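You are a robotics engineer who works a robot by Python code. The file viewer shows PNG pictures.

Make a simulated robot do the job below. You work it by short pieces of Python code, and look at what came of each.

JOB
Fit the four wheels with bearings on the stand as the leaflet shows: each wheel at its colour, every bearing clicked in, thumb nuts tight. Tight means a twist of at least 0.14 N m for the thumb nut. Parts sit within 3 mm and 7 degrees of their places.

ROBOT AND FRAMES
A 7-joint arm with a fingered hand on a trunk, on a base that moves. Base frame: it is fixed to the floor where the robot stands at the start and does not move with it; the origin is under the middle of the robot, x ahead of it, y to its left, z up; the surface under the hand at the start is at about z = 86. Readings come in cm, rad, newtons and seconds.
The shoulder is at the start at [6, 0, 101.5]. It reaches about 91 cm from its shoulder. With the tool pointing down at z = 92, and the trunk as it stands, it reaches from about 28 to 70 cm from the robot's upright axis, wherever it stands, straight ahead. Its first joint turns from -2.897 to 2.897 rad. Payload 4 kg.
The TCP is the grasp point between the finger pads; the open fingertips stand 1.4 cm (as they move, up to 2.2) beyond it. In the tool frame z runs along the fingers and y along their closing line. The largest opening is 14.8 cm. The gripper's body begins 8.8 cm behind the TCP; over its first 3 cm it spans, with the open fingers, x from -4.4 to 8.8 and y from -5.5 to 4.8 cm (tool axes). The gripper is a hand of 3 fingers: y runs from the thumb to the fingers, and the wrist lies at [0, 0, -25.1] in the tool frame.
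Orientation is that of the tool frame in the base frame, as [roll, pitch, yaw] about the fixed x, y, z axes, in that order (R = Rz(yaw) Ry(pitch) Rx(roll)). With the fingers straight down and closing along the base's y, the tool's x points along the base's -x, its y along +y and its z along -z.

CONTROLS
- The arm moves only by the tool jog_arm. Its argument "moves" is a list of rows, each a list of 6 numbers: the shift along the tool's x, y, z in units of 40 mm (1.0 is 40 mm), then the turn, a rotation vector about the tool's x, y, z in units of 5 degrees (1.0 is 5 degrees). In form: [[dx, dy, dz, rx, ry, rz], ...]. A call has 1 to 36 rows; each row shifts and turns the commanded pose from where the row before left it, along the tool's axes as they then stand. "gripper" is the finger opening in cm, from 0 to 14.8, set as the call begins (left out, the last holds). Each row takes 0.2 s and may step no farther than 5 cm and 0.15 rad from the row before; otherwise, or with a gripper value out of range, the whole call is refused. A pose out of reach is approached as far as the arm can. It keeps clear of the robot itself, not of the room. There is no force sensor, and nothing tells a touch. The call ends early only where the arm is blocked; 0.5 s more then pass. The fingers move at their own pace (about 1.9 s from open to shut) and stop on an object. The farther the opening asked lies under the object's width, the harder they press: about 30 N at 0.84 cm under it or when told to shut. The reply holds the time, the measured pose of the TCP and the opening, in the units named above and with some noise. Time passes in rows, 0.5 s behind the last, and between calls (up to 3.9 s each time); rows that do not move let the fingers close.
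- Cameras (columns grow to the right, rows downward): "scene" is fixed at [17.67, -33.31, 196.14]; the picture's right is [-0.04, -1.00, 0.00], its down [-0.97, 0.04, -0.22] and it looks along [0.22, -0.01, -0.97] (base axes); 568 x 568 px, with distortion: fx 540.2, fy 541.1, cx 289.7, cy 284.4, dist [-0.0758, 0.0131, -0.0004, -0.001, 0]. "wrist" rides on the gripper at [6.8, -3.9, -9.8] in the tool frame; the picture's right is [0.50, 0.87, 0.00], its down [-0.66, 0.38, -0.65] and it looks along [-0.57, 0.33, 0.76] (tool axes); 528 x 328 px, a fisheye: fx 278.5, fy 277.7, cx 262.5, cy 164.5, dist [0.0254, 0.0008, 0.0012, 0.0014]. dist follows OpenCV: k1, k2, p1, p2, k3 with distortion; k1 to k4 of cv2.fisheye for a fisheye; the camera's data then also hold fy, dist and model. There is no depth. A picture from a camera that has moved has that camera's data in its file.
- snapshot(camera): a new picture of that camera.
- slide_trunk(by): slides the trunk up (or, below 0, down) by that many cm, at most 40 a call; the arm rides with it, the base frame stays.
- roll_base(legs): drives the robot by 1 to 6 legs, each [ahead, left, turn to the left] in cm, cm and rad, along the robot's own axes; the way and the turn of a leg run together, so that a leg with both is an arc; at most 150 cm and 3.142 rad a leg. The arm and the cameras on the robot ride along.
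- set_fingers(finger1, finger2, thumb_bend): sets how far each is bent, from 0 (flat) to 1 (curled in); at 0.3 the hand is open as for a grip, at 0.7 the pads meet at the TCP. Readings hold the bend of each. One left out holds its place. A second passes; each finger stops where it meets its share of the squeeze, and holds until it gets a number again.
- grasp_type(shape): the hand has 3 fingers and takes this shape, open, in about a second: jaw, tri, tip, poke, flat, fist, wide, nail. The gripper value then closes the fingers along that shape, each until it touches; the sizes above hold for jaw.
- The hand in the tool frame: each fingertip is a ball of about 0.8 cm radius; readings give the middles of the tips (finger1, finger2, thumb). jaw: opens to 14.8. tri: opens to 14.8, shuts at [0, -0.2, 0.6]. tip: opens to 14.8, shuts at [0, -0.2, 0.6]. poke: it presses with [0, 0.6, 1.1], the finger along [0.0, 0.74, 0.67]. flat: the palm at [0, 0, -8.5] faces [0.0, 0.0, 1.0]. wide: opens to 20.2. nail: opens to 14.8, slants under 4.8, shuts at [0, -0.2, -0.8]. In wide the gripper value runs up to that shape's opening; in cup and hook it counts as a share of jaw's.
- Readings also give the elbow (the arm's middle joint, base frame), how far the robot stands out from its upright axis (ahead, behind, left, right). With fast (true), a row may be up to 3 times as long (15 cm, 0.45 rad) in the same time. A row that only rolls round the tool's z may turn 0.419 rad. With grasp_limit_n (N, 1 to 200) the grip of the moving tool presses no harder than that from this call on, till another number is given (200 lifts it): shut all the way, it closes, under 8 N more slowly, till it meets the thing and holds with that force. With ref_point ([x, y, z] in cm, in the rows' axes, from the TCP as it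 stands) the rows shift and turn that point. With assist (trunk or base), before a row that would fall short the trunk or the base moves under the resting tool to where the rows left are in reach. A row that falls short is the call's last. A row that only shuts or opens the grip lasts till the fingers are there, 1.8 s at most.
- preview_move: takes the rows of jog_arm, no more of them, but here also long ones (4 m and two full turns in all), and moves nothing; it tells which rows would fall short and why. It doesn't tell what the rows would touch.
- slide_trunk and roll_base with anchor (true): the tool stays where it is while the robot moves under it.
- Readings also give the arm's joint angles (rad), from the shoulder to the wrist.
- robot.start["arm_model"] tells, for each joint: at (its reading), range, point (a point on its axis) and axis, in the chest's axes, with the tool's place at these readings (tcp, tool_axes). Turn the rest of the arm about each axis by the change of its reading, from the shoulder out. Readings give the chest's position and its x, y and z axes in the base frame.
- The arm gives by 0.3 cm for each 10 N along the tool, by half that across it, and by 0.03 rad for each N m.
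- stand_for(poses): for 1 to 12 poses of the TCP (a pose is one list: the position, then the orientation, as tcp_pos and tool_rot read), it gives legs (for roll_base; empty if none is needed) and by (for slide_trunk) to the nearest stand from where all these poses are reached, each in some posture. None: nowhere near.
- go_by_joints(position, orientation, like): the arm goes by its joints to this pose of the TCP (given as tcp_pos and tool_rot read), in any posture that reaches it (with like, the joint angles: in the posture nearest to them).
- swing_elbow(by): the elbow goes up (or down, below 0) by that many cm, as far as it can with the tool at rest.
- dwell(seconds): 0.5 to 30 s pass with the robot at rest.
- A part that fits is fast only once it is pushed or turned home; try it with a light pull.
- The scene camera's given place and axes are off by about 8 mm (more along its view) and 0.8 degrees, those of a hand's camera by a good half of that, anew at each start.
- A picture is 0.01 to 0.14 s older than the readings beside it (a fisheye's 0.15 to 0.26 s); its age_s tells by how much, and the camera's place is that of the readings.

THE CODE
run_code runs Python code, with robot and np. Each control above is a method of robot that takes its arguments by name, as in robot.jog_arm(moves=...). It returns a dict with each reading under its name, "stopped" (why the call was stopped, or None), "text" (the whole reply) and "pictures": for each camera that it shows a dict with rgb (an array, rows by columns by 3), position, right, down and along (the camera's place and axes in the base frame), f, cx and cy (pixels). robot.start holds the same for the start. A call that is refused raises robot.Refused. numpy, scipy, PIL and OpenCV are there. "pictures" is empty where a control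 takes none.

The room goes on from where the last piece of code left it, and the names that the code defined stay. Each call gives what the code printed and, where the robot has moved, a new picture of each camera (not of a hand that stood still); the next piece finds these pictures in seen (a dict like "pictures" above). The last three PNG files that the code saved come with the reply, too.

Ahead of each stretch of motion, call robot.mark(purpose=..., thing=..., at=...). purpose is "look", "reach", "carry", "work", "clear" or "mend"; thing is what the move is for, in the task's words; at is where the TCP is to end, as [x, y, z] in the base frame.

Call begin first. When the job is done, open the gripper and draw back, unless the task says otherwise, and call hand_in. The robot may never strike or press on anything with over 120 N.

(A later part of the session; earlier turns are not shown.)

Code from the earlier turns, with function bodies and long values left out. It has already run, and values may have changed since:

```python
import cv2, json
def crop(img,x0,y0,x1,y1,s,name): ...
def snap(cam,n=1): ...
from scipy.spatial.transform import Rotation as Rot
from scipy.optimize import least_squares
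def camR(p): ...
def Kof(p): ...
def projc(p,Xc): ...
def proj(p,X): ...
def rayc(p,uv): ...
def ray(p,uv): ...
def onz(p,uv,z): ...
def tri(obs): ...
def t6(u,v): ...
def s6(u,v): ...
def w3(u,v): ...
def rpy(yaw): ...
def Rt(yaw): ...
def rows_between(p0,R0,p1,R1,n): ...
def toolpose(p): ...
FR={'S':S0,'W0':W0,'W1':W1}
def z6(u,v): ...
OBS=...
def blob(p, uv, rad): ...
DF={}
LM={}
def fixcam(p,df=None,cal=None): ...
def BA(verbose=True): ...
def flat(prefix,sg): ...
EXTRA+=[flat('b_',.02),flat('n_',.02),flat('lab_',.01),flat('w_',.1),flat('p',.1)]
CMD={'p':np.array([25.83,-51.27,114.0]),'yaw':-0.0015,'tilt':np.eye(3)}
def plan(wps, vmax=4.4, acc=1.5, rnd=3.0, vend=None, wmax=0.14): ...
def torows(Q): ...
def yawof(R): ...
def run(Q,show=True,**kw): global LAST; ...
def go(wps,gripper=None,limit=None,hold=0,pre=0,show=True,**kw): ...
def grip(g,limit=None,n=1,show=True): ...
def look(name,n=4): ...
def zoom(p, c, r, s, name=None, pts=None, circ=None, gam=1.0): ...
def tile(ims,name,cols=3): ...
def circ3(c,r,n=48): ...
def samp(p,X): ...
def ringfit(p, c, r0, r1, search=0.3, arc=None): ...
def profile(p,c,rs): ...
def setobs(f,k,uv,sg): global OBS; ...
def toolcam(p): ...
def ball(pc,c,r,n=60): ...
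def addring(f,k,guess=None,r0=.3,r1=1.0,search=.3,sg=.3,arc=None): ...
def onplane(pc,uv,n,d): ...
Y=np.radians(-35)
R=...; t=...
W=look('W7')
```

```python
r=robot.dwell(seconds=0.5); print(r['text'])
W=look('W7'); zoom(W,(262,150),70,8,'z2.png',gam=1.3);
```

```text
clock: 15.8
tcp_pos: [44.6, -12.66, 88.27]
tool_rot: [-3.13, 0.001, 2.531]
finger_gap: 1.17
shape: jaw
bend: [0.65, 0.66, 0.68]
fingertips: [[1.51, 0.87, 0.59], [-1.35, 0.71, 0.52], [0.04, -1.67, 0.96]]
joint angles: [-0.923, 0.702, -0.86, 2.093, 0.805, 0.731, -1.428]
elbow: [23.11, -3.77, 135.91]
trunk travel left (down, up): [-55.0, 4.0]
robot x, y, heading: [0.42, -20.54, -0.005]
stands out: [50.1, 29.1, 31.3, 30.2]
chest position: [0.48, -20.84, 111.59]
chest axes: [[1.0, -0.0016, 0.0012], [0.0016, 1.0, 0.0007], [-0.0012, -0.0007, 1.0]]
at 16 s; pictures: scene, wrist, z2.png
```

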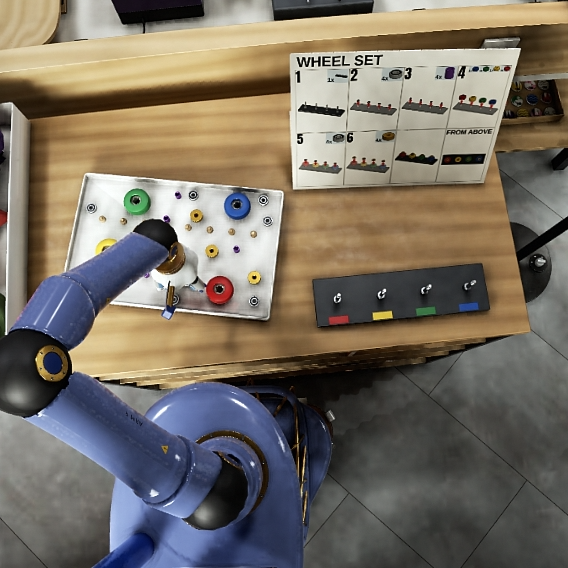

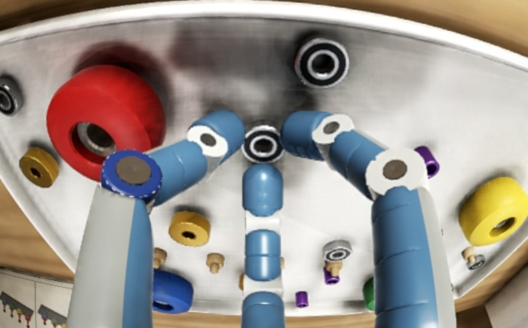

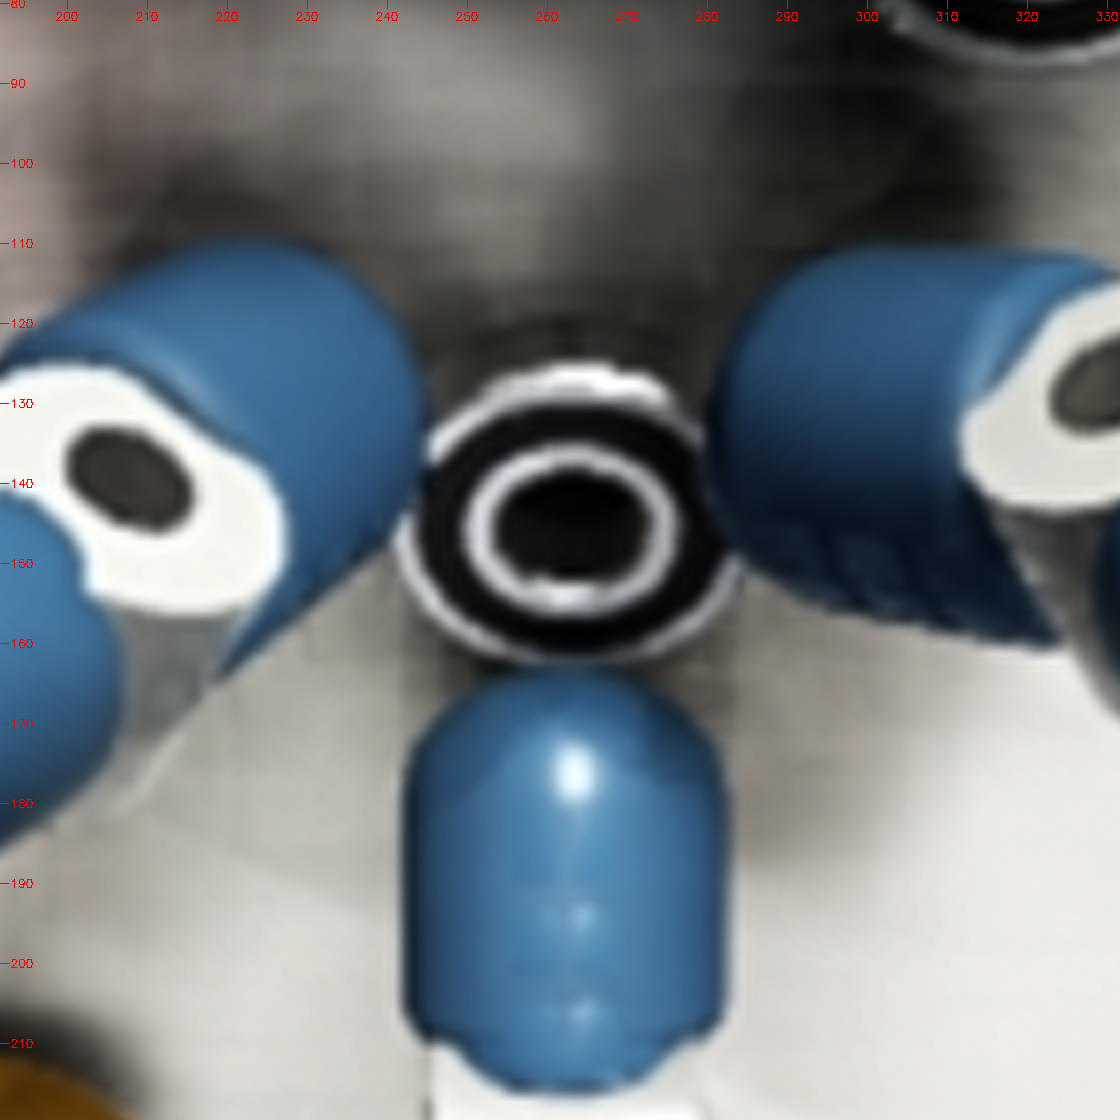

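```python
FR['W7']['sig']=np.r_[[.2]*3,[.005]*3]
for k in ('b_b','b_d','b_a'): addring('W7',k,search=.5)
for k in ('n_b','n_a'): addring('W7',k,r0=.25,r1=.7,search=.5)
sd=BA(False)
for f in ('W5','W6','W7'):
    t,R=toolpose(FR[f]); print(f,t+DF[f][:3]-FR[f]['cmd'][0],(Rot.from_rotvec(DF[f][3:])*Rot.from_matrix(R@Rt(FR[f]['cmd'][1]).T)).as_rotvec()*1000)
Wc=fixcam(W,DF['W7']); X,uv,c=ringfit(Wc,LM['b_c2'],.3,.7,.5); print(X,uv,LM['b_c2']); t,R=toolpose(W); print(R.T@(X-t-DF['W7'][:3]))
tc=toolcam(W)
zoom(W,(262,150),70,8,'z2.png',gam=0.7,circ=[proj(Wc,circ3(X,1.1)),proj(Wc,circ3(X-[0,0,.7],1.1))]+[ball(tc,t,.8) for t in r['fingertips']]);
```

```text
W7 b_b [40.845 -9.818 87.547] [322.721  64.398] 0.52
W7 b_d [55.139 -7.918 87.554] [337.375 254.465] 0.7
W7 b_a [ 39.947 -26.628  87.554] [ 2.509 99.9  ] 1.07
W7 n_b [ 50.854 -17.843  88.167] [188.137 234.643] 0.43
W7 n_a [ 44.8   -26.729  88.164] [ 34.936 171.747] 0.72
W5 [0.112 0.114 0.147] [-6.539 -2.238  2.976]
W6 [0.133 0.147 0.198] [-2.647 -0.185  3.008]
W7 [-0.145 -0.267  0.379] [-9.668  7.024  0.955]
[ 44.681 -12.45   87.562] [262.875 145.922] [ 44.737 -12.145  87.562]
[-0.022  0.093  0.516]
at 16 s; pictures: z2.png
```

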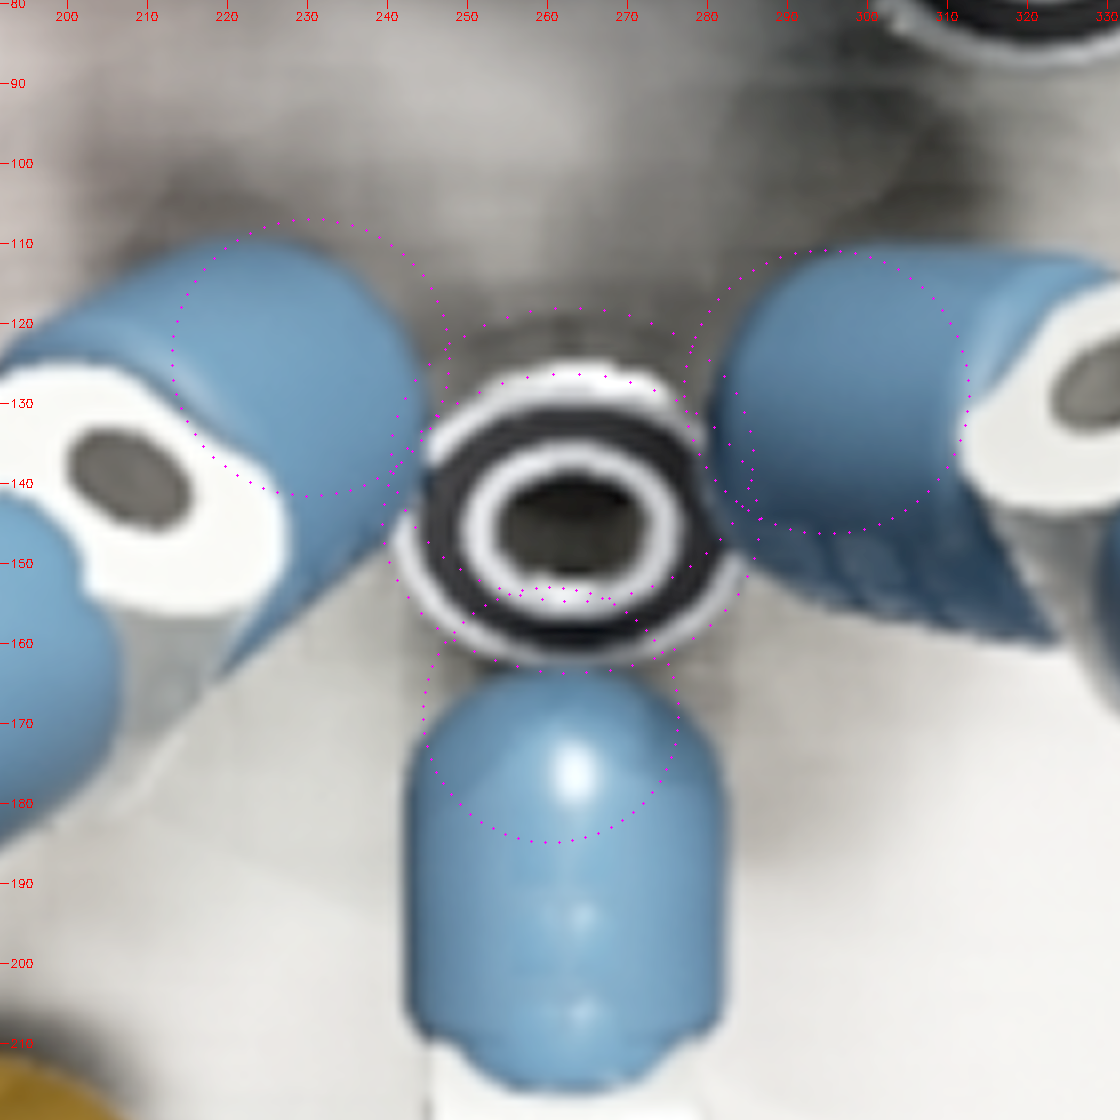

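```python
robot.mark(purpose='carry',thing='bearing',at=[39.4,-43.5,90.5])
r=go([(44.76,-12.24,91.0,Y,0.7)],hold=1)
W=look('W8'); zoom(W,(262,150),70,8,'z2.png',gam=1.0);
```

```text
t=17.4 n=6 cmd [ 44.76 -12.24  91.  ] yaw -35.0 | tcp-cmd [ 0.18 -0.03  0.07] [-0.7 -2.   2.3] 
   gap 1.11 tips [[1.13, 0.71, 0.44], [-1.08, 0.57, 0.41], [0.02, -0.97, 0.49]] bend [0.67, 0.69, 0.68] q [-0.981, 0.646, -0.935, 2.086, 0.752, 0.791, -1.389] chest [0.56, -20.87, 111.39] stopped None
at 17 s; pictures: scene, wrist, z2.png
```

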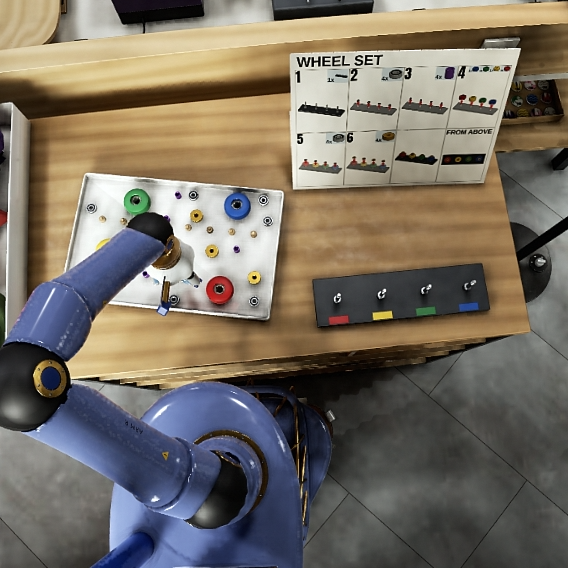

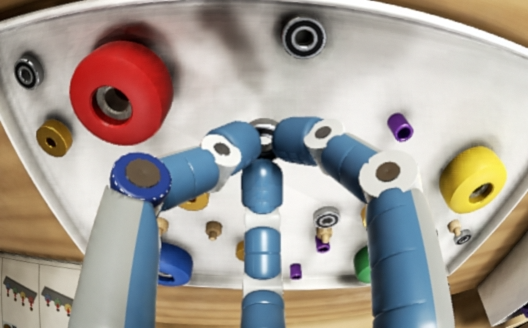

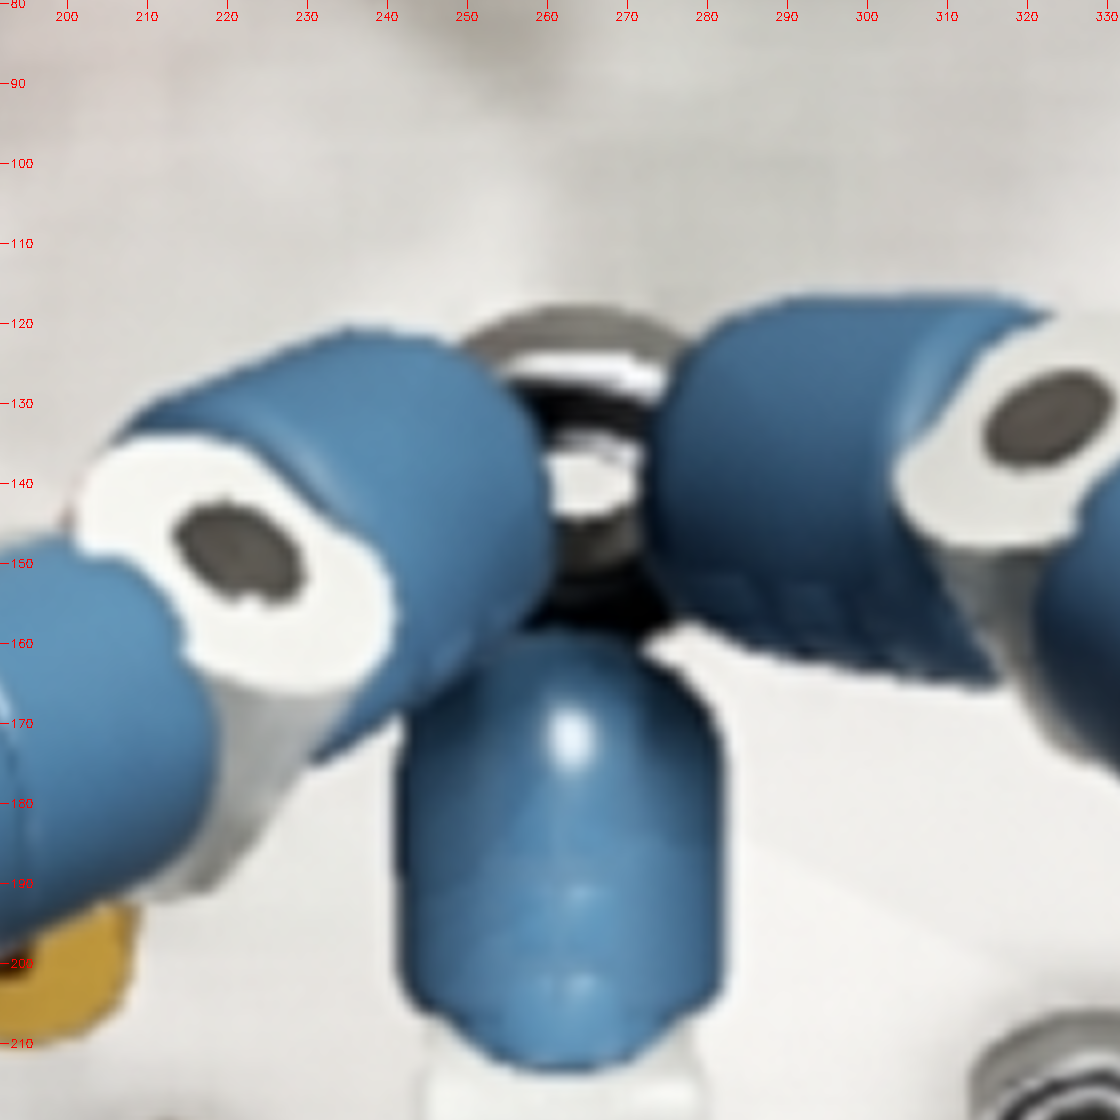

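```python
r=robot.dwell(seconds=1.0); print(r['text'])
W9=look('W9',8); tc=toolcam(W9)
c=np.array([0,0.1,0.65])
tile([zoom(FR['W8'],(264,140),32,11,gam=.6),zoom(W9,(264,140),32,11,gam=.6),zoom(FR['W7'],(264,140),32,11,gam=.6),zoom(W9,(264,140),32,11,gam=.6,circ=[proj(tc,circ3(c,1.1)),proj(tc,circ3(c+[0,0,.7],1.1)),proj(tc,circ3(c,.43)),proj(tc,circ3(c+[0,0,.7],.43))])],'z.png',2)
S=snap('scene',8); zoom(S,(178,275),36,14,'z2.png');
```

```text
clock: 18.4
tcp_pos: [44.93, -12.27, 91.05]
tool_rot: [-3.141, 0.002, 2.533]
finger_gap: 1.11
shape: jaw
bend: [0.67, 0.69, 0.68]
fingertips: [[1.13, 0.71, 0.44], [-1.08, 0.57, 0.41], [0.02, -0.97, 0.49]]
joint angles: [-0.979, 0.646, -0.934, 2.086, 0.752, 0.791, -1.389]
elbow: [21.36, -3.9, 136.93]
trunk travel left (down, up): [-55.0, 4.0]
robot x, y, heading: [0.42, -20.54, -0.005]
stands out: [50.1, 29.1, 31.4, 30.2]
chest position: [0.56, -20.86, 111.39]
chest axes: [[1.0, -0.0015, -0.0001], [0.0015, 1.0, -0.0001], [0.0001, 0.0001, 1.0]]
at 18 s; pictures: scene, wrist, z.png, z2.png
```

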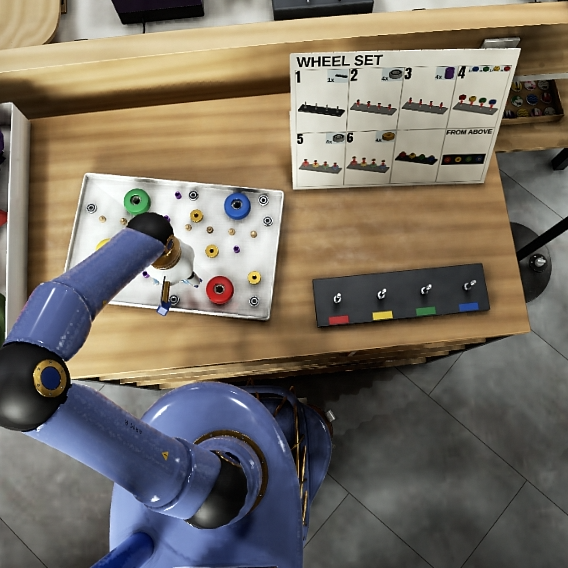

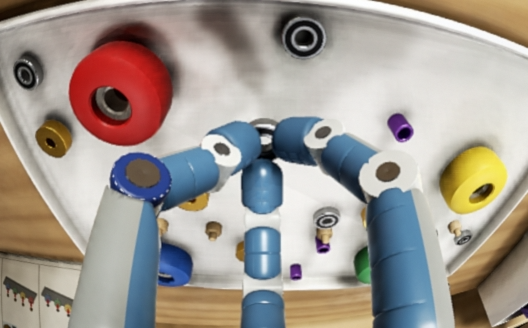

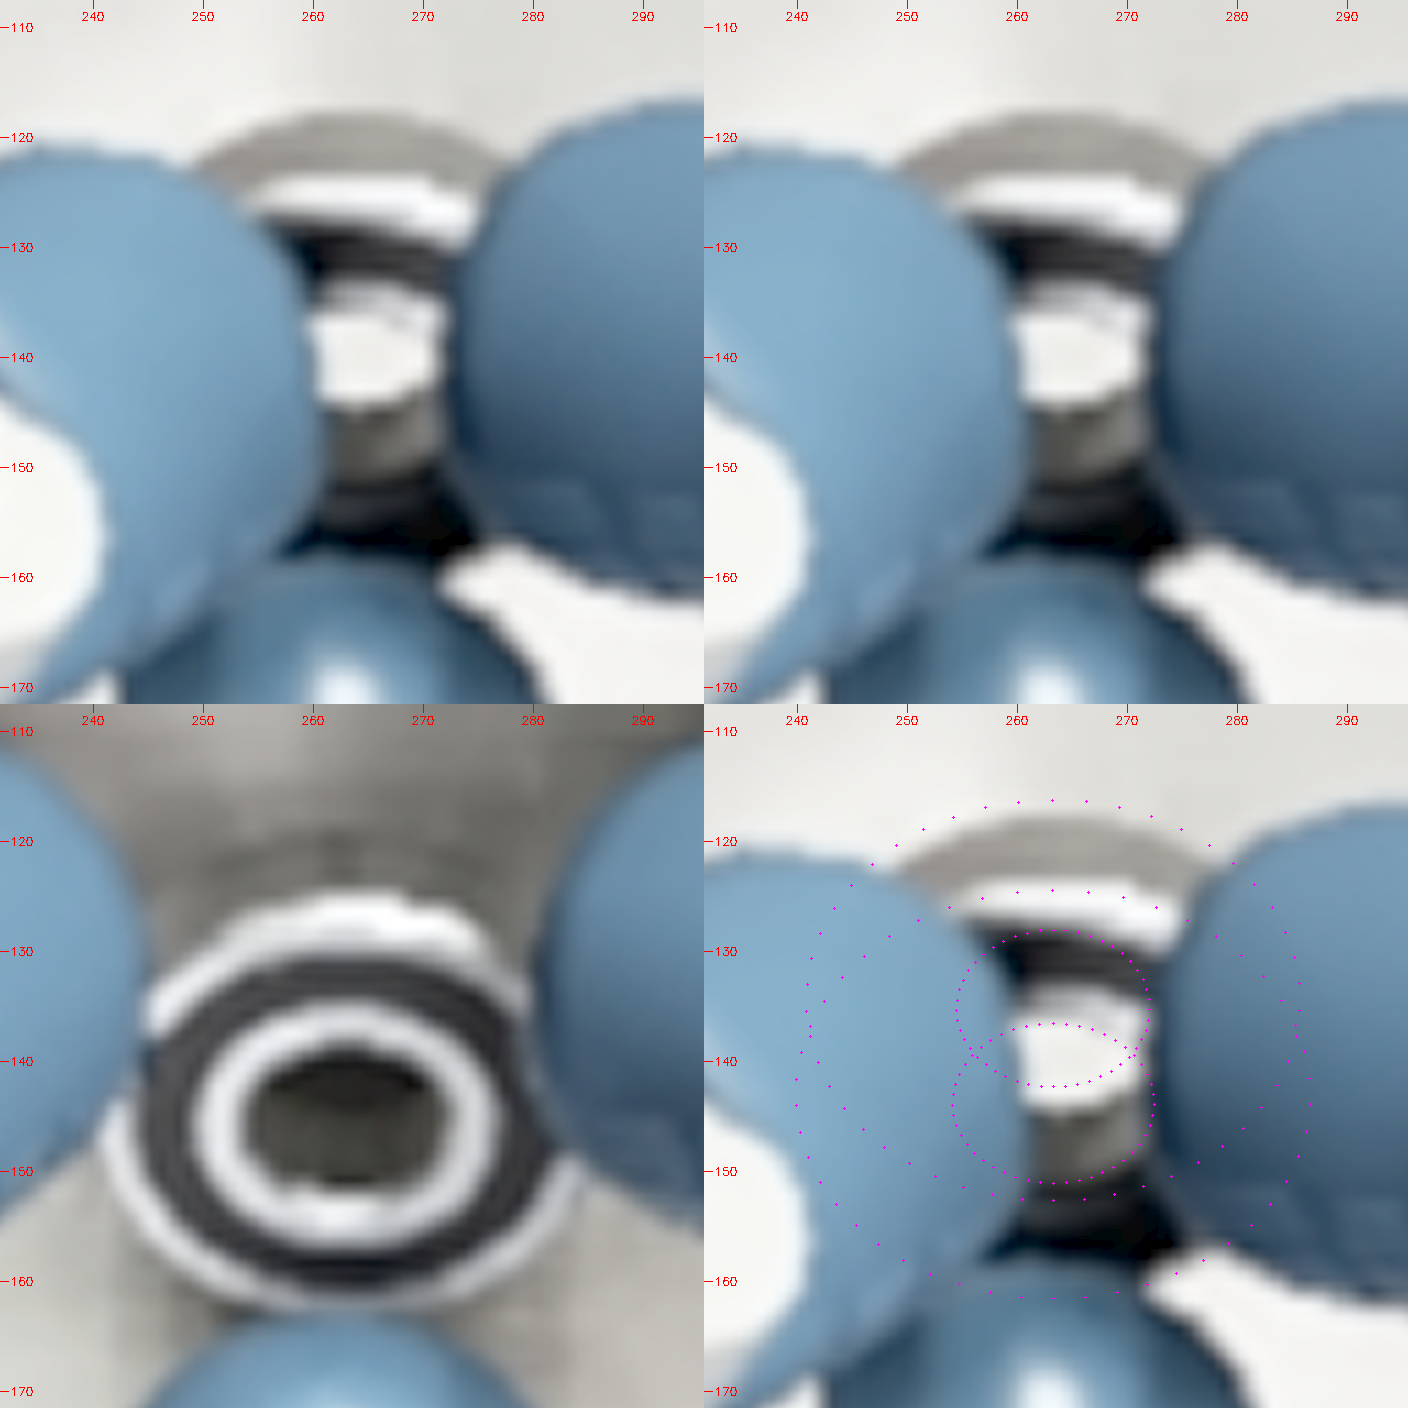

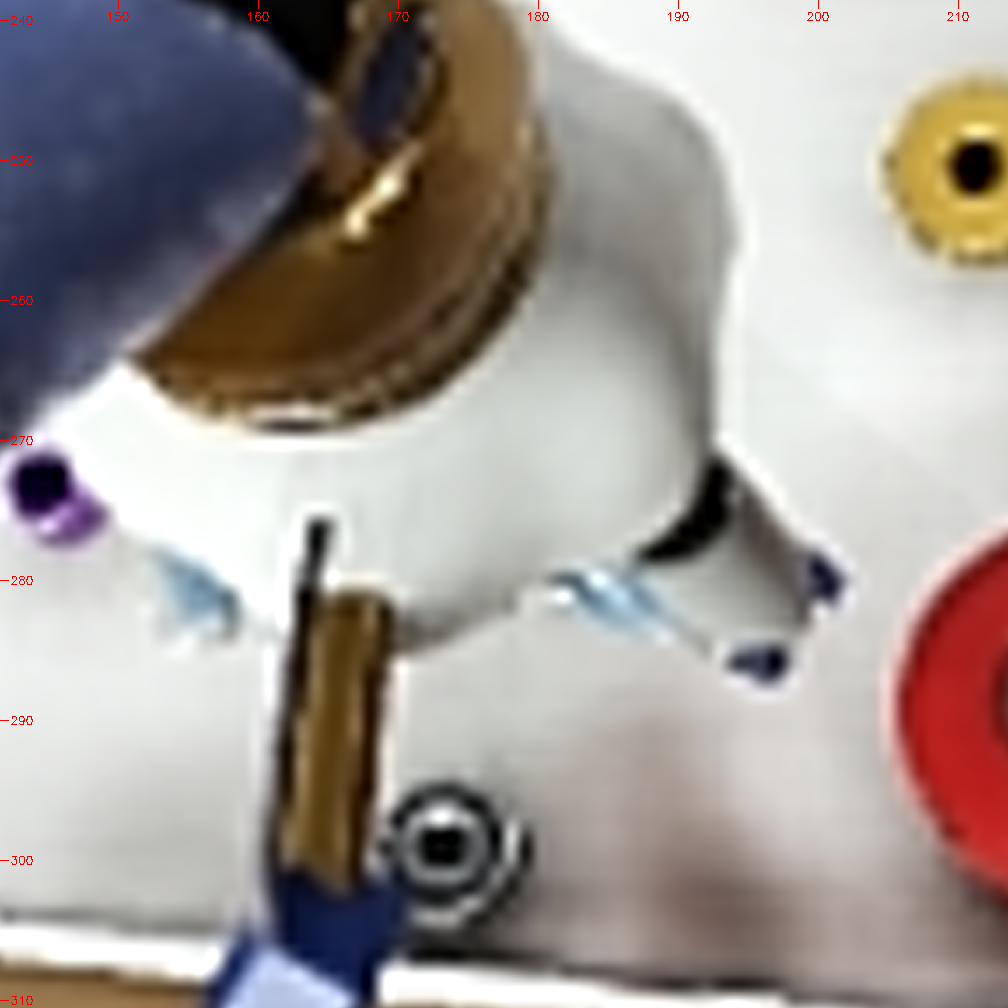

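```python
EXTRA.append(lambda cal,L:(cal['w'][2]-0.5)/0.03)
sd=BA(); print(LM['ax_r_top'],LM['ax_r_sh'],LM['b_b'])
r=go([(44.0,-16,98,Y),(39.45,-43.5,98,Y)],hold=2,vmax=3.8,acc=1.2)
W=look('W10'); crop(W['rgb'],0,0,528,328,3,'w.png')
```

```text
cal w [0.139 0.033 0.496] [-11.577  -3.332   1.674] sd [0.13  0.127 0.03 ] [2.106 1.903 2.77 ] 
cal s [ 0.042 -0.008 -0.224] [ 2.885 -4.297 -7.117]
S rms 0.13   []
W0 rms 0.33 [-0.069  0.012  0.112] [-0.265  0.104 -1.328] []
W1 rms 0.29 [ 0.058  0.021 -0.043] [ 0.068 -0.801 -2.38 ] []
W2 rms 0.2 [-0.051  0.036 -0.127] [2.045 0.482 1.783] []
W3 rms 0.42 [ 0.015 -0.061 -0.08 ] [-0.322  0.802  1.289] []
S2 rms 0.09   []
W4 rms 0.07 [ 0.044 -0.106  0.094] [-0.462 -0.812 -0.27 ] []
W5 rms 0.05 [-0.079  0.058  0.097] [-0.105 -0.384  0.415] []
W6 rms 0.1 [ 0.034  0.039 -0.13 ] [-0.414  0.552  0.538] []
W7 rms 0.02 [ 0.02   0.069 -0.038] [ 1.513 -2.309  1.53 ] []
[ 39.406 -43.277  93.155] [ 39.445 -43.301  88.819] [40.825 -9.756 87.084]
t=21.2 n=14 cmd [ 39.45 -43.5   98.  ] yaw -35.0 | tcp-cmd [0.12 0.19 0.07] [ 0.5 -0.3  2.3] 
   gap 1.11 tips [[1.13, 0.71, 0.44], [-1.08, 0.57, 0.41], [0.02, -0.97, 0.49]] bend [0.68, 0.69, 0.68] q [-0.246, 0.52, -1.047, 2.005, 0.564, 0.941, -2.058] chest [0.58, -20.83, 111.43] stopped None
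at 21 s; pictures: scene, wrist, w.png
```

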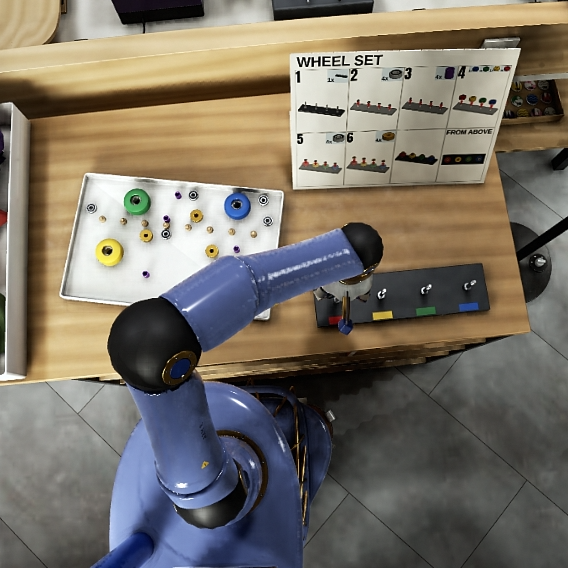

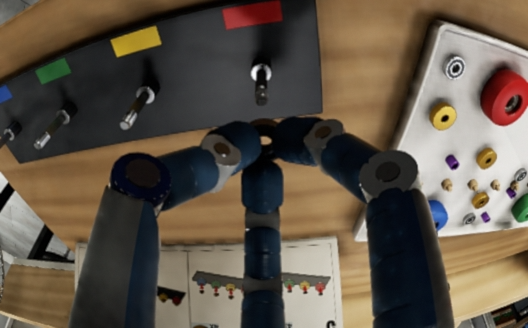

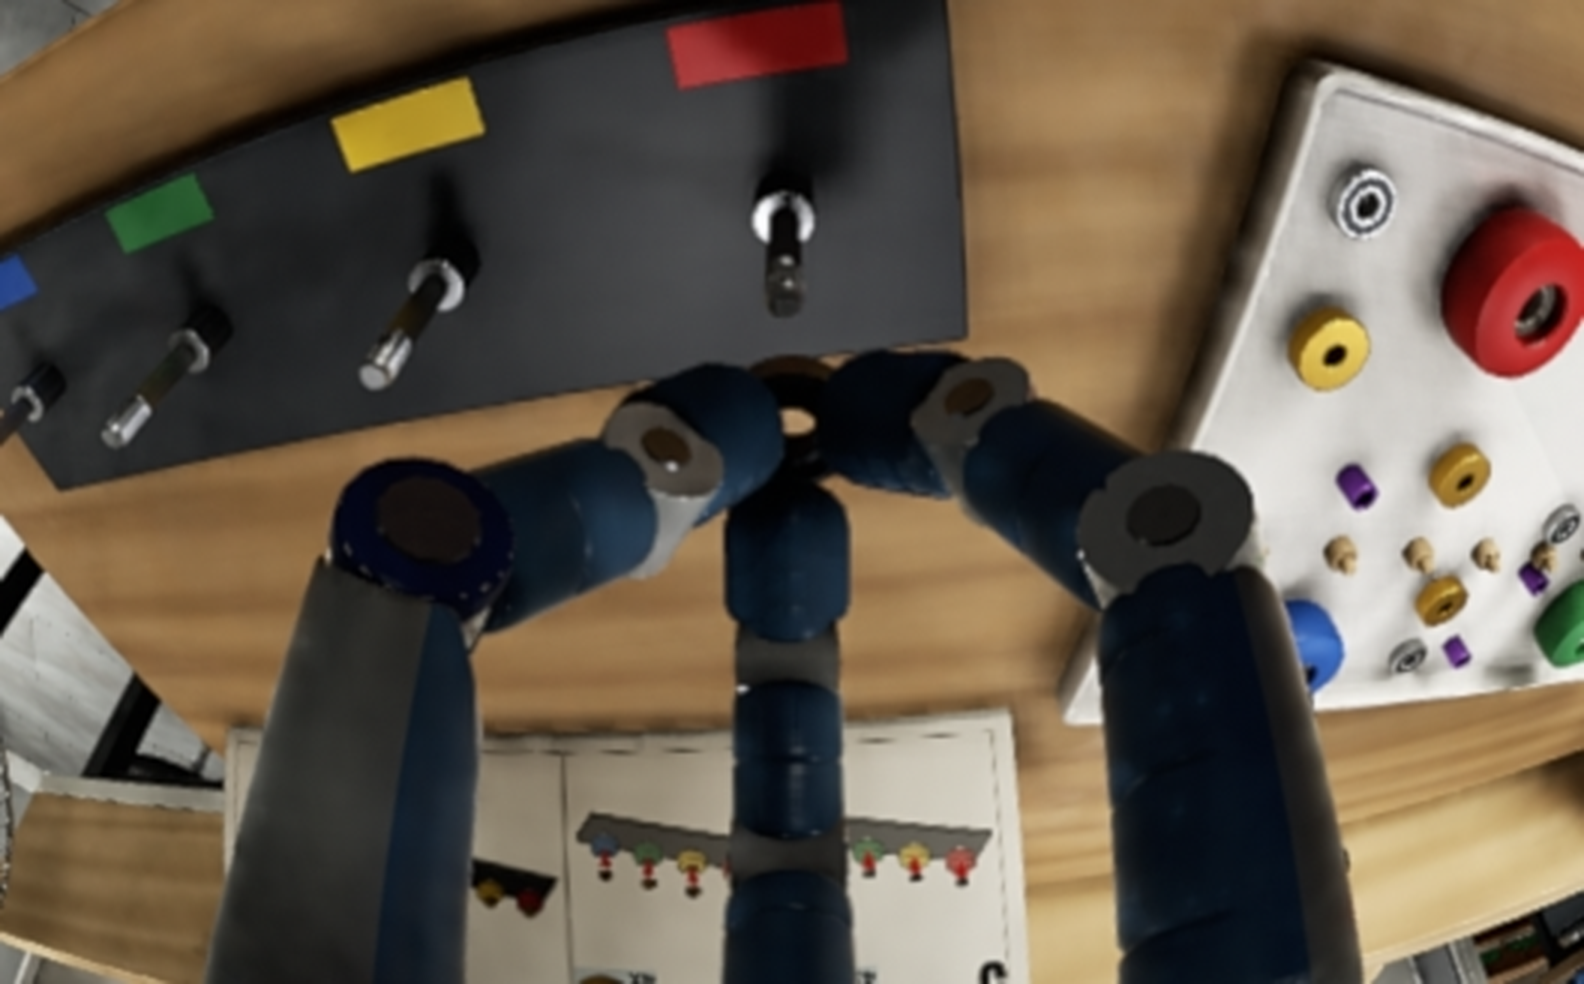

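```python
W=look('W10',12)
tile([zoom(W,(261,84),32,11,gam=.55),zoom(W,(138,105),32,11,gam=.55),zoom(W,(55,124),32,11,gam=.55),zoom(W,(264,140),32,11,gam=.4)],'z.png',2)
```

```text
at 21 s; pictures: z.png
```

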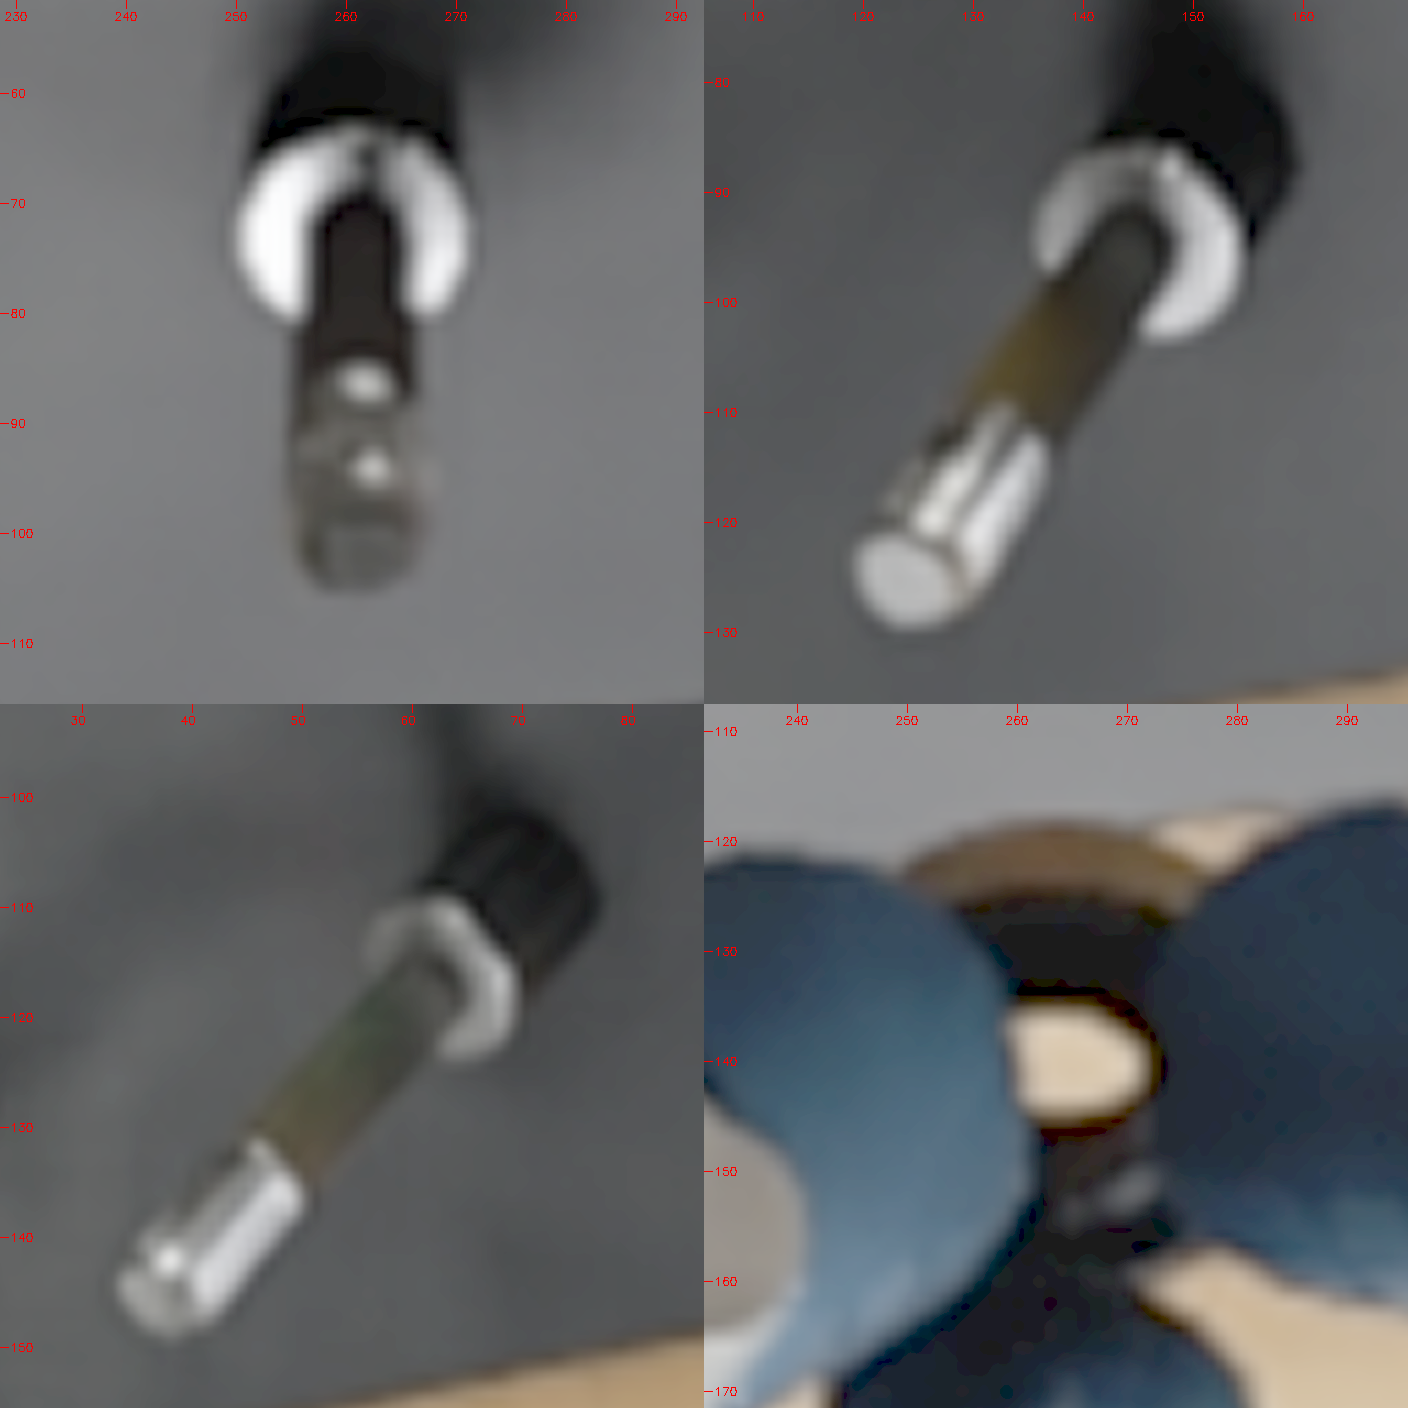

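```python
def planeblob(pc,c,half=(1.6,3.2)):
    # centroid of a coloured label, found in its own plane
    xs=np.arange(-half[0],half[0],.02);ys=np.arange(-half[1],half[1],.02);G=np.stack(np.meshgrid(xs,ys,indexing='ij'),-1).reshape(-1,2)
    X=np.c_[G+c[:2],np.full(len(G),c[2])]; uv=proj(pc,X); h,w=pc['rgb'].shape[:2]
    v=samp(pc,X); col=np.median(v[(abs(G[:,0])<.3)&(abs(G[:,1])<1)],0); bg=np.median(v[(abs(G[:,1])>2.6)&(G[:,0]>-.5)],0)
    d=col-bg; s=(v-bg)@d/(d@d); res=np.linalg.norm(v-bg-s[:,None]*d,axis=1)/np.linalg.norm(d)
    m=((s>.5)&(res<.33)).reshape(len(xs),len(ys)).astype(np.uint8); n,lab=cv2.connectedComponents(m); m=(lab==lab[len(xs)//2,len(ys)//2]).ravel()
    edge=(uv[m].min(0)<0.5).any() or uv[m,0].max()>w-1.5 or uv[m,1].max()>h-1.5
    P=np.r_[X[m,:2].mean(0),c[2]]; return P,proj(pc,P)[0],m.sum()*.0004,edge
def addlabels(f,cols='rygb',sg=.25):
    pc=fixcam(FR[f],DF.get(f))
    for c in cols:
        try: P,uv,a,edge=planeblob(pc,LM['lab_'+c])
        except Exception as e: print(c,'failed'); continue
        ok=(not edge) and 4.8<a<7; print(f,'lab',c,P,uv,round(a,2),ok)
        if ok: setobs(f,'lab_'+c,uv,sg)
addlabels('W10','ryg'); addlabels('W1'); addlabels('W0','ryg')
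for k,uv in {'ax_r_top':(260.8,101.5),'ax_r_sh':(260.6,73.2),'ax_y_top':(123.8,125.3),'ax_y_sh':(144.7,94.5),'ax_g_top':(37.2,145.3),'ax_g_sh':(62.6,116.5)}.items(): setobs('W10',k,uv,.4)
addring('W10','b_a'); addring('W10','n_a',r0=.25,r1=.7); addring('W10','n_b',r0=.25,r1=.7)
def axcon(cal,L):
    T=np.array([L[f'ax_{c}_top'] for c in 'ryg']);S_=np.array([L[f'ax_{c}_sh'] for c in 'ryg'])
    return np.r_[((T-S_)[:,:2]/.01).ravel(),(T[:,2]-T[:,2].mean())/.01,(S_[:,2]-S_[:,2].mean())/.01,(T[0]+T[2]-2*T[1])[:2]/.01,(np.linalg.norm(T[0]-T[2])-18)/.05]
EXTRA.append(axcon)
sd=BA()
for k in LM:
    if k[:2] in('ax','la'): print(k,LM[k],sd[k])
def pose(f):
    t,R=FR[f].get('tp') or toolpose(FR[f]); d=DF.get(f,np.zeros(6)); return t+d[:3],Rot.from_rotvec(d[3:]).as_matrix()@R
t,R=pose('W10'); print('tool',t,'-cmd',t-CMD['p'],'axle top in tool',R.T@(LM['ax_r_top']-t))
tc=toolcam(W)
for c in ([0,0.1,1.15],[0,.05,1.2]):
    c=np.array(c); print(proj(tc,c),proj(tc,c+[0,0,.7]),proj(tc,c+[1.1*.866,-.55,.7]))
```

```text
W10 lab r [ 35.349 -42.823  87.324] [262.241  11.907] 3.65 False
W10 lab y [ 36.078 -52.618  87.324] [134.729  41.46 ] 6.25 True
W10 lab g [ 36.688 -61.71   87.323] [51.965 71.193] 6.11 True
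W1 lab r [ 35.441 -43.512  87.324] [276.65  104.003] 6.05 True
W1 lab y [ 36.032 -52.521  87.324] [219.317  80.104] 6.19 True
W1 lab g [ 36.606 -61.478  87.323] [160.157  57.459] 5.49 True
W1 lab b [ 37.188 -70.539  87.324] [103.311  37.729] 5.93 True
W0 lab r [ 35.46  -43.546  87.324] [142.8   45.81] 5.92 True
W0 lab y [ 36.046 -52.549  87.324] [87.492 27.302] 6.37 True
W0 lab g [ 36.618 -61.539  87.323] [39.465 12.775] 6.05 True
W10 b_a [ 39.93  -26.3    87.091] [455.535  68.393] 0.4
W10 n_a [ 44.792 -26.449  87.698] [444.54  118.214] 0.31
W10 n_b [ 50.767 -17.616  87.702] [487.959 160.35 ] 0.39
cal w [0.137 0.039 0.496] [-12.082  -3.55    2.06 ] sd [0.112 0.112 0.03 ] [1.863 1.645 2.136] 
cal s [ 0.02   0.068 -0.246] [ 3.173 -3.798 -6.978]
S rms 0.12   []
W0 rms 0.4 [-0.066  0.005  0.119] [-0.435  0.161 -0.454] []
W1 rms 0.31 [ 0.058  0.03  -0.023] [-0.189 -0.575 -1.772] []
W2 rms 0.18 [-0.06   0.034 -0.109] [1.863 0.374 1.947] []
W3 rms 0.43 [ 0.012 -0.064 -0.057] [-0.418  0.735  1.399] []
S2 rms 0.09   []
W4 rms 0.07 [ 0.044 -0.104  0.113] [-0.608 -0.725 -0.119] []
W5 rms 0.06 [-0.078  0.06   0.117] [-0.215 -0.333  0.545] []
W6 rms 0.1 [ 0.035  0.041 -0.11 ] [-0.513  0.606  0.664] []
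W7 rms 0.03 [ 0.02   0.072 -0.015] [ 1.476 -1.996  1.717] []
W10 rms 0.15 [ 0.001 -0.006 -0.092] [ 0.764 -0.721 -2.121] []
ax_g_sh [ 40.568 -61.25   88.931] [0.133 0.116 0.099]
ax_g_top [ 40.567 -61.25   93.142] [0.133 0.115 0.086]
ax_r_sh [ 39.409 -43.281  88.931] [0.117 0.112 0.099]
ax_r_top [ 39.409 -43.279  93.144] [0.117 0.111 0.086]
ax_y_sh [ 39.986 -52.266  88.931] [0.123 0.112 0.099]
ax_y_top [ 39.988 -52.265  93.145] [0.123 0.111 0.086]
lab_b [ 37.162 -70.489  87.439] [0.15  0.129 0.099]
lab_g [ 36.597 -61.465  87.44 ] [0.135 0.118 0.099]
lab_r [ 35.422 -43.516  87.439] [0.119 0.111 0.099]
lab_y [ 36.023 -52.499  87.438] [0.125 0.112 0.099]
tool [ 39.61  -43.26   97.977] -cmd [ 0.16   0.24  -0.023] axle top in tool [ 0.136 -0.142  4.834]
[[263.109 143.46 ]] [[263.104 134.863]] [[263.042 115.814]]
[[262.19  142.403]] [[262.221 133.865]] [[262.115 114.81 ]]
at 21 s; pictures: none, as the robot has not moved
```

```python
def locate(f,sig=None):
    p=FR[f]; g=[o for o in OBS if o[0]==f and o[1] in LM]; X=np.array([LM[o[1]] for o in g]);uv=np.array([o[2] for o in g]);sg=np.array([o[3] for o in g])
    sig=np.r_[[.1]*3,[.002]*3] if sig is None else sig
    s=least_squares(lambda d:np.r_[d/sig,((proj(fixcam(p,d),X)-uv)/sg[:,None]).ravel()],np.zeros(6),loss='soft_l1',f_scale=2)
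    DF[f]=s.x; e=proj(fixcam(p,s.x),X)-uv; t,R=pose(f)
    print(f,'tool',t,'-cmd',t-p['cmd'][0],'tilt',(Rot.from_matrix(R@Rt(p['cmd'][1]).T).as_rotvec()*1000).round(1),'res',{o[1]:x.round(1).tolist() for o,x in zip(g,e)})
    return t,R
HC=np.array([-0.03,0.17,1.88])
t,R=pose('W10'); d=LM['ax_r_top']-(t+R@HC); print(d)
tgt=CMD['p']+d+[0,0,0.4]
r=go([(tgt[0],tgt[1],tgt[2]+1.2,Y,.8),(*tgt,Y,.5)],hold=2,rnd=.3)
W=look('W11',8); addlabels('W11','yg'); addring('W11','b_a'); addring('W11','n_a',r0=.25,r1=.7); addring('W11','n_b',r0=.25,r1=.7)
t,R=locate('W11'); Wc=fixcam(W,DF['W11']); print(R.T@(LM['ax_r_top']-t)-HC)
def axov(pc,c): return [proj(pc,circ3(LM[f'ax_{c}_top'],.35,24)),proj(pc,circ3(LM[f'ax_{c}_sh'],.7,32))]
tile([zoom(W,(262,112),44,8,gam=.5,circ=axov(Wc,'r')),zoom(W,proj(Wc,LM['ax_y_sh']+[0,0,2])[0],44,8,gam=.5,circ=axov(Wc,'y'))],'z.png',2)
```

```text
[-0.319 -0.149 -2.954]
t=22.7 n=7 cmd [ 39.13 -43.65  95.45] yaw -35.0 | tcp-cmd [0.16 0.1  0.03] [-0.5  0.3  2.3] 
   gap 1.11 tips [[1.13, 0.71, 0.44], [-1.08, 0.57, 0.41], [0.02, -0.97, 0.49]] bend [0.68, 0.69, 0.68] q [-0.192, 0.557, -0.99, 2.035, 0.613, 0.878, -2.105] chest [0.58, -20.84, 111.43] stopped None
W11 lab y [ 36.082 -52.573  87.438] [125.545  55.904] 6.21 True
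W11 lab g [ 36.671 -61.527  87.44 ] [39.662 86.411] 5.54 True
W11 b_a [ 39.946 -26.319  87.14 ] [473.798  84.812] 0.42
W11 n_a [ 44.837 -26.446  87.733] [459.638 137.025] 0.32
W11 n_b [ 50.799 -17.575  87.739] [500.34  177.053] 0.62
W11 tool [ 39.284 -43.523  95.442] -cmd [ 0.154  0.126 -0.005] tilt [ 0.4 -0.7 -0.1] res {'lab_y': [0.2, -0.1], 'lab_g': [-0.2, 0.1], 'b_a': [-0.1, 0.0], 'n_a': [0.1, -0.3], 'n_b': [-0.1, 0.4]}
[0.068 0.099 0.418]
at 23 s; pictures: scene, wrist, z.png
```

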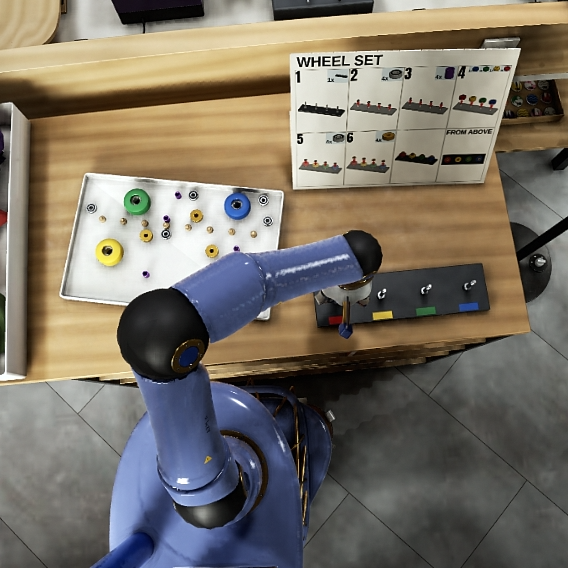

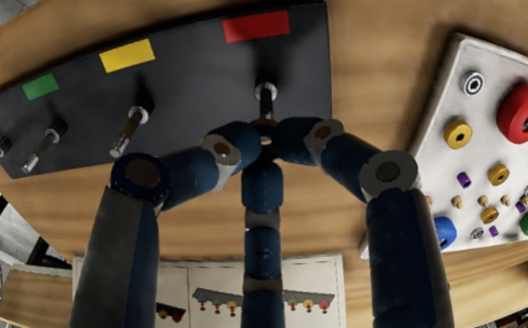

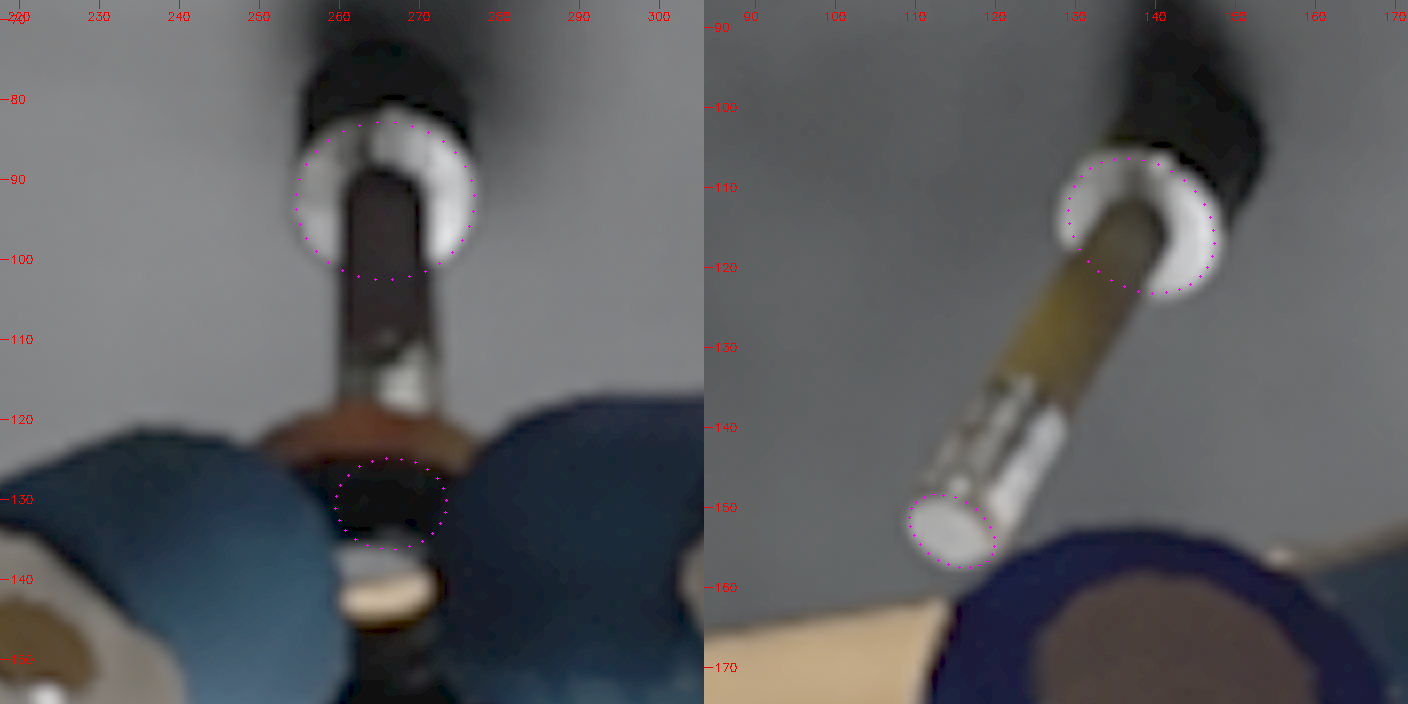

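```python
d=LM['ax_r_top']-(t+R@HC); tgt=CMD['p']+d
r=go([(tgt[0],tgt[1],tgt[2]+.2,Y,.2),(tgt[0],tgt[1],tgt[2]-.75,Y,.25)],hold=1,rnd=0)
W=look('W12',8); addlabels('W12','ryg'); addring('W12','b_a'); addring('W12','n_a',r0=.25,r1=.7)
t,R=locate('W12'); Wc=fixcam(W,DF['W12']); print(R.T@(LM['ax_r_top']-t)-HC)
tile([zoom(W,(262,122),44,8,gam=.5),zoom(W,(262,122),44,8,gam=.5,circ=axov(Wc,'r'))],'z.png',2)
```

```text
t=24.3 n=7 cmd [ 39.13 -43.53  94.28] yaw -35.0 | tcp-cmd [0.19 0.02 0.06] [-0.5  0.3  2.3] 
   gap 1.12 tips [[1.16, 0.74, 0.46], [-1.08, 0.57, 0.41], [0.02, -0.97, 0.49]] bend [0.68, 0.69, 0.68] q [-0.187, 0.585, -0.979, 2.047, 0.651, 0.857, -2.135] chest [0.58, -20.84, 111.46] stopped None
W12 lab r [ 35.349 -43.37   87.439] [256.396  29.956] 5.4 True
W12 lab y [ 35.982 -52.553  87.438] [117.398  62.302] 6.11 True
W12 lab g [ 36.58  -61.644  87.44 ] [29.945 94.027] 5.88 True
W12 b_a [ 39.889 -26.402  87.14 ] [479.821  91.408] 0.37
W12 n_a [ 44.746 -26.558  87.733] [464.232 144.781] 0.35
W12 tool [ 39.291 -43.549  94.29 ] -cmd [ 0.159 -0.02   0.012] tilt [9.  1.8 3.2] res {'lab_r': [-1.2, 0.6], 'lab_y': [0.5, -0.1], 'lab_g': [-0.1, -0.2], 'b_a': [0.2, 0.1], 'n_a': [0.4, -0.3]}
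[ 0.079  0.111 -0.732]
at 24 s; pictures: scene, wrist, z.png
```

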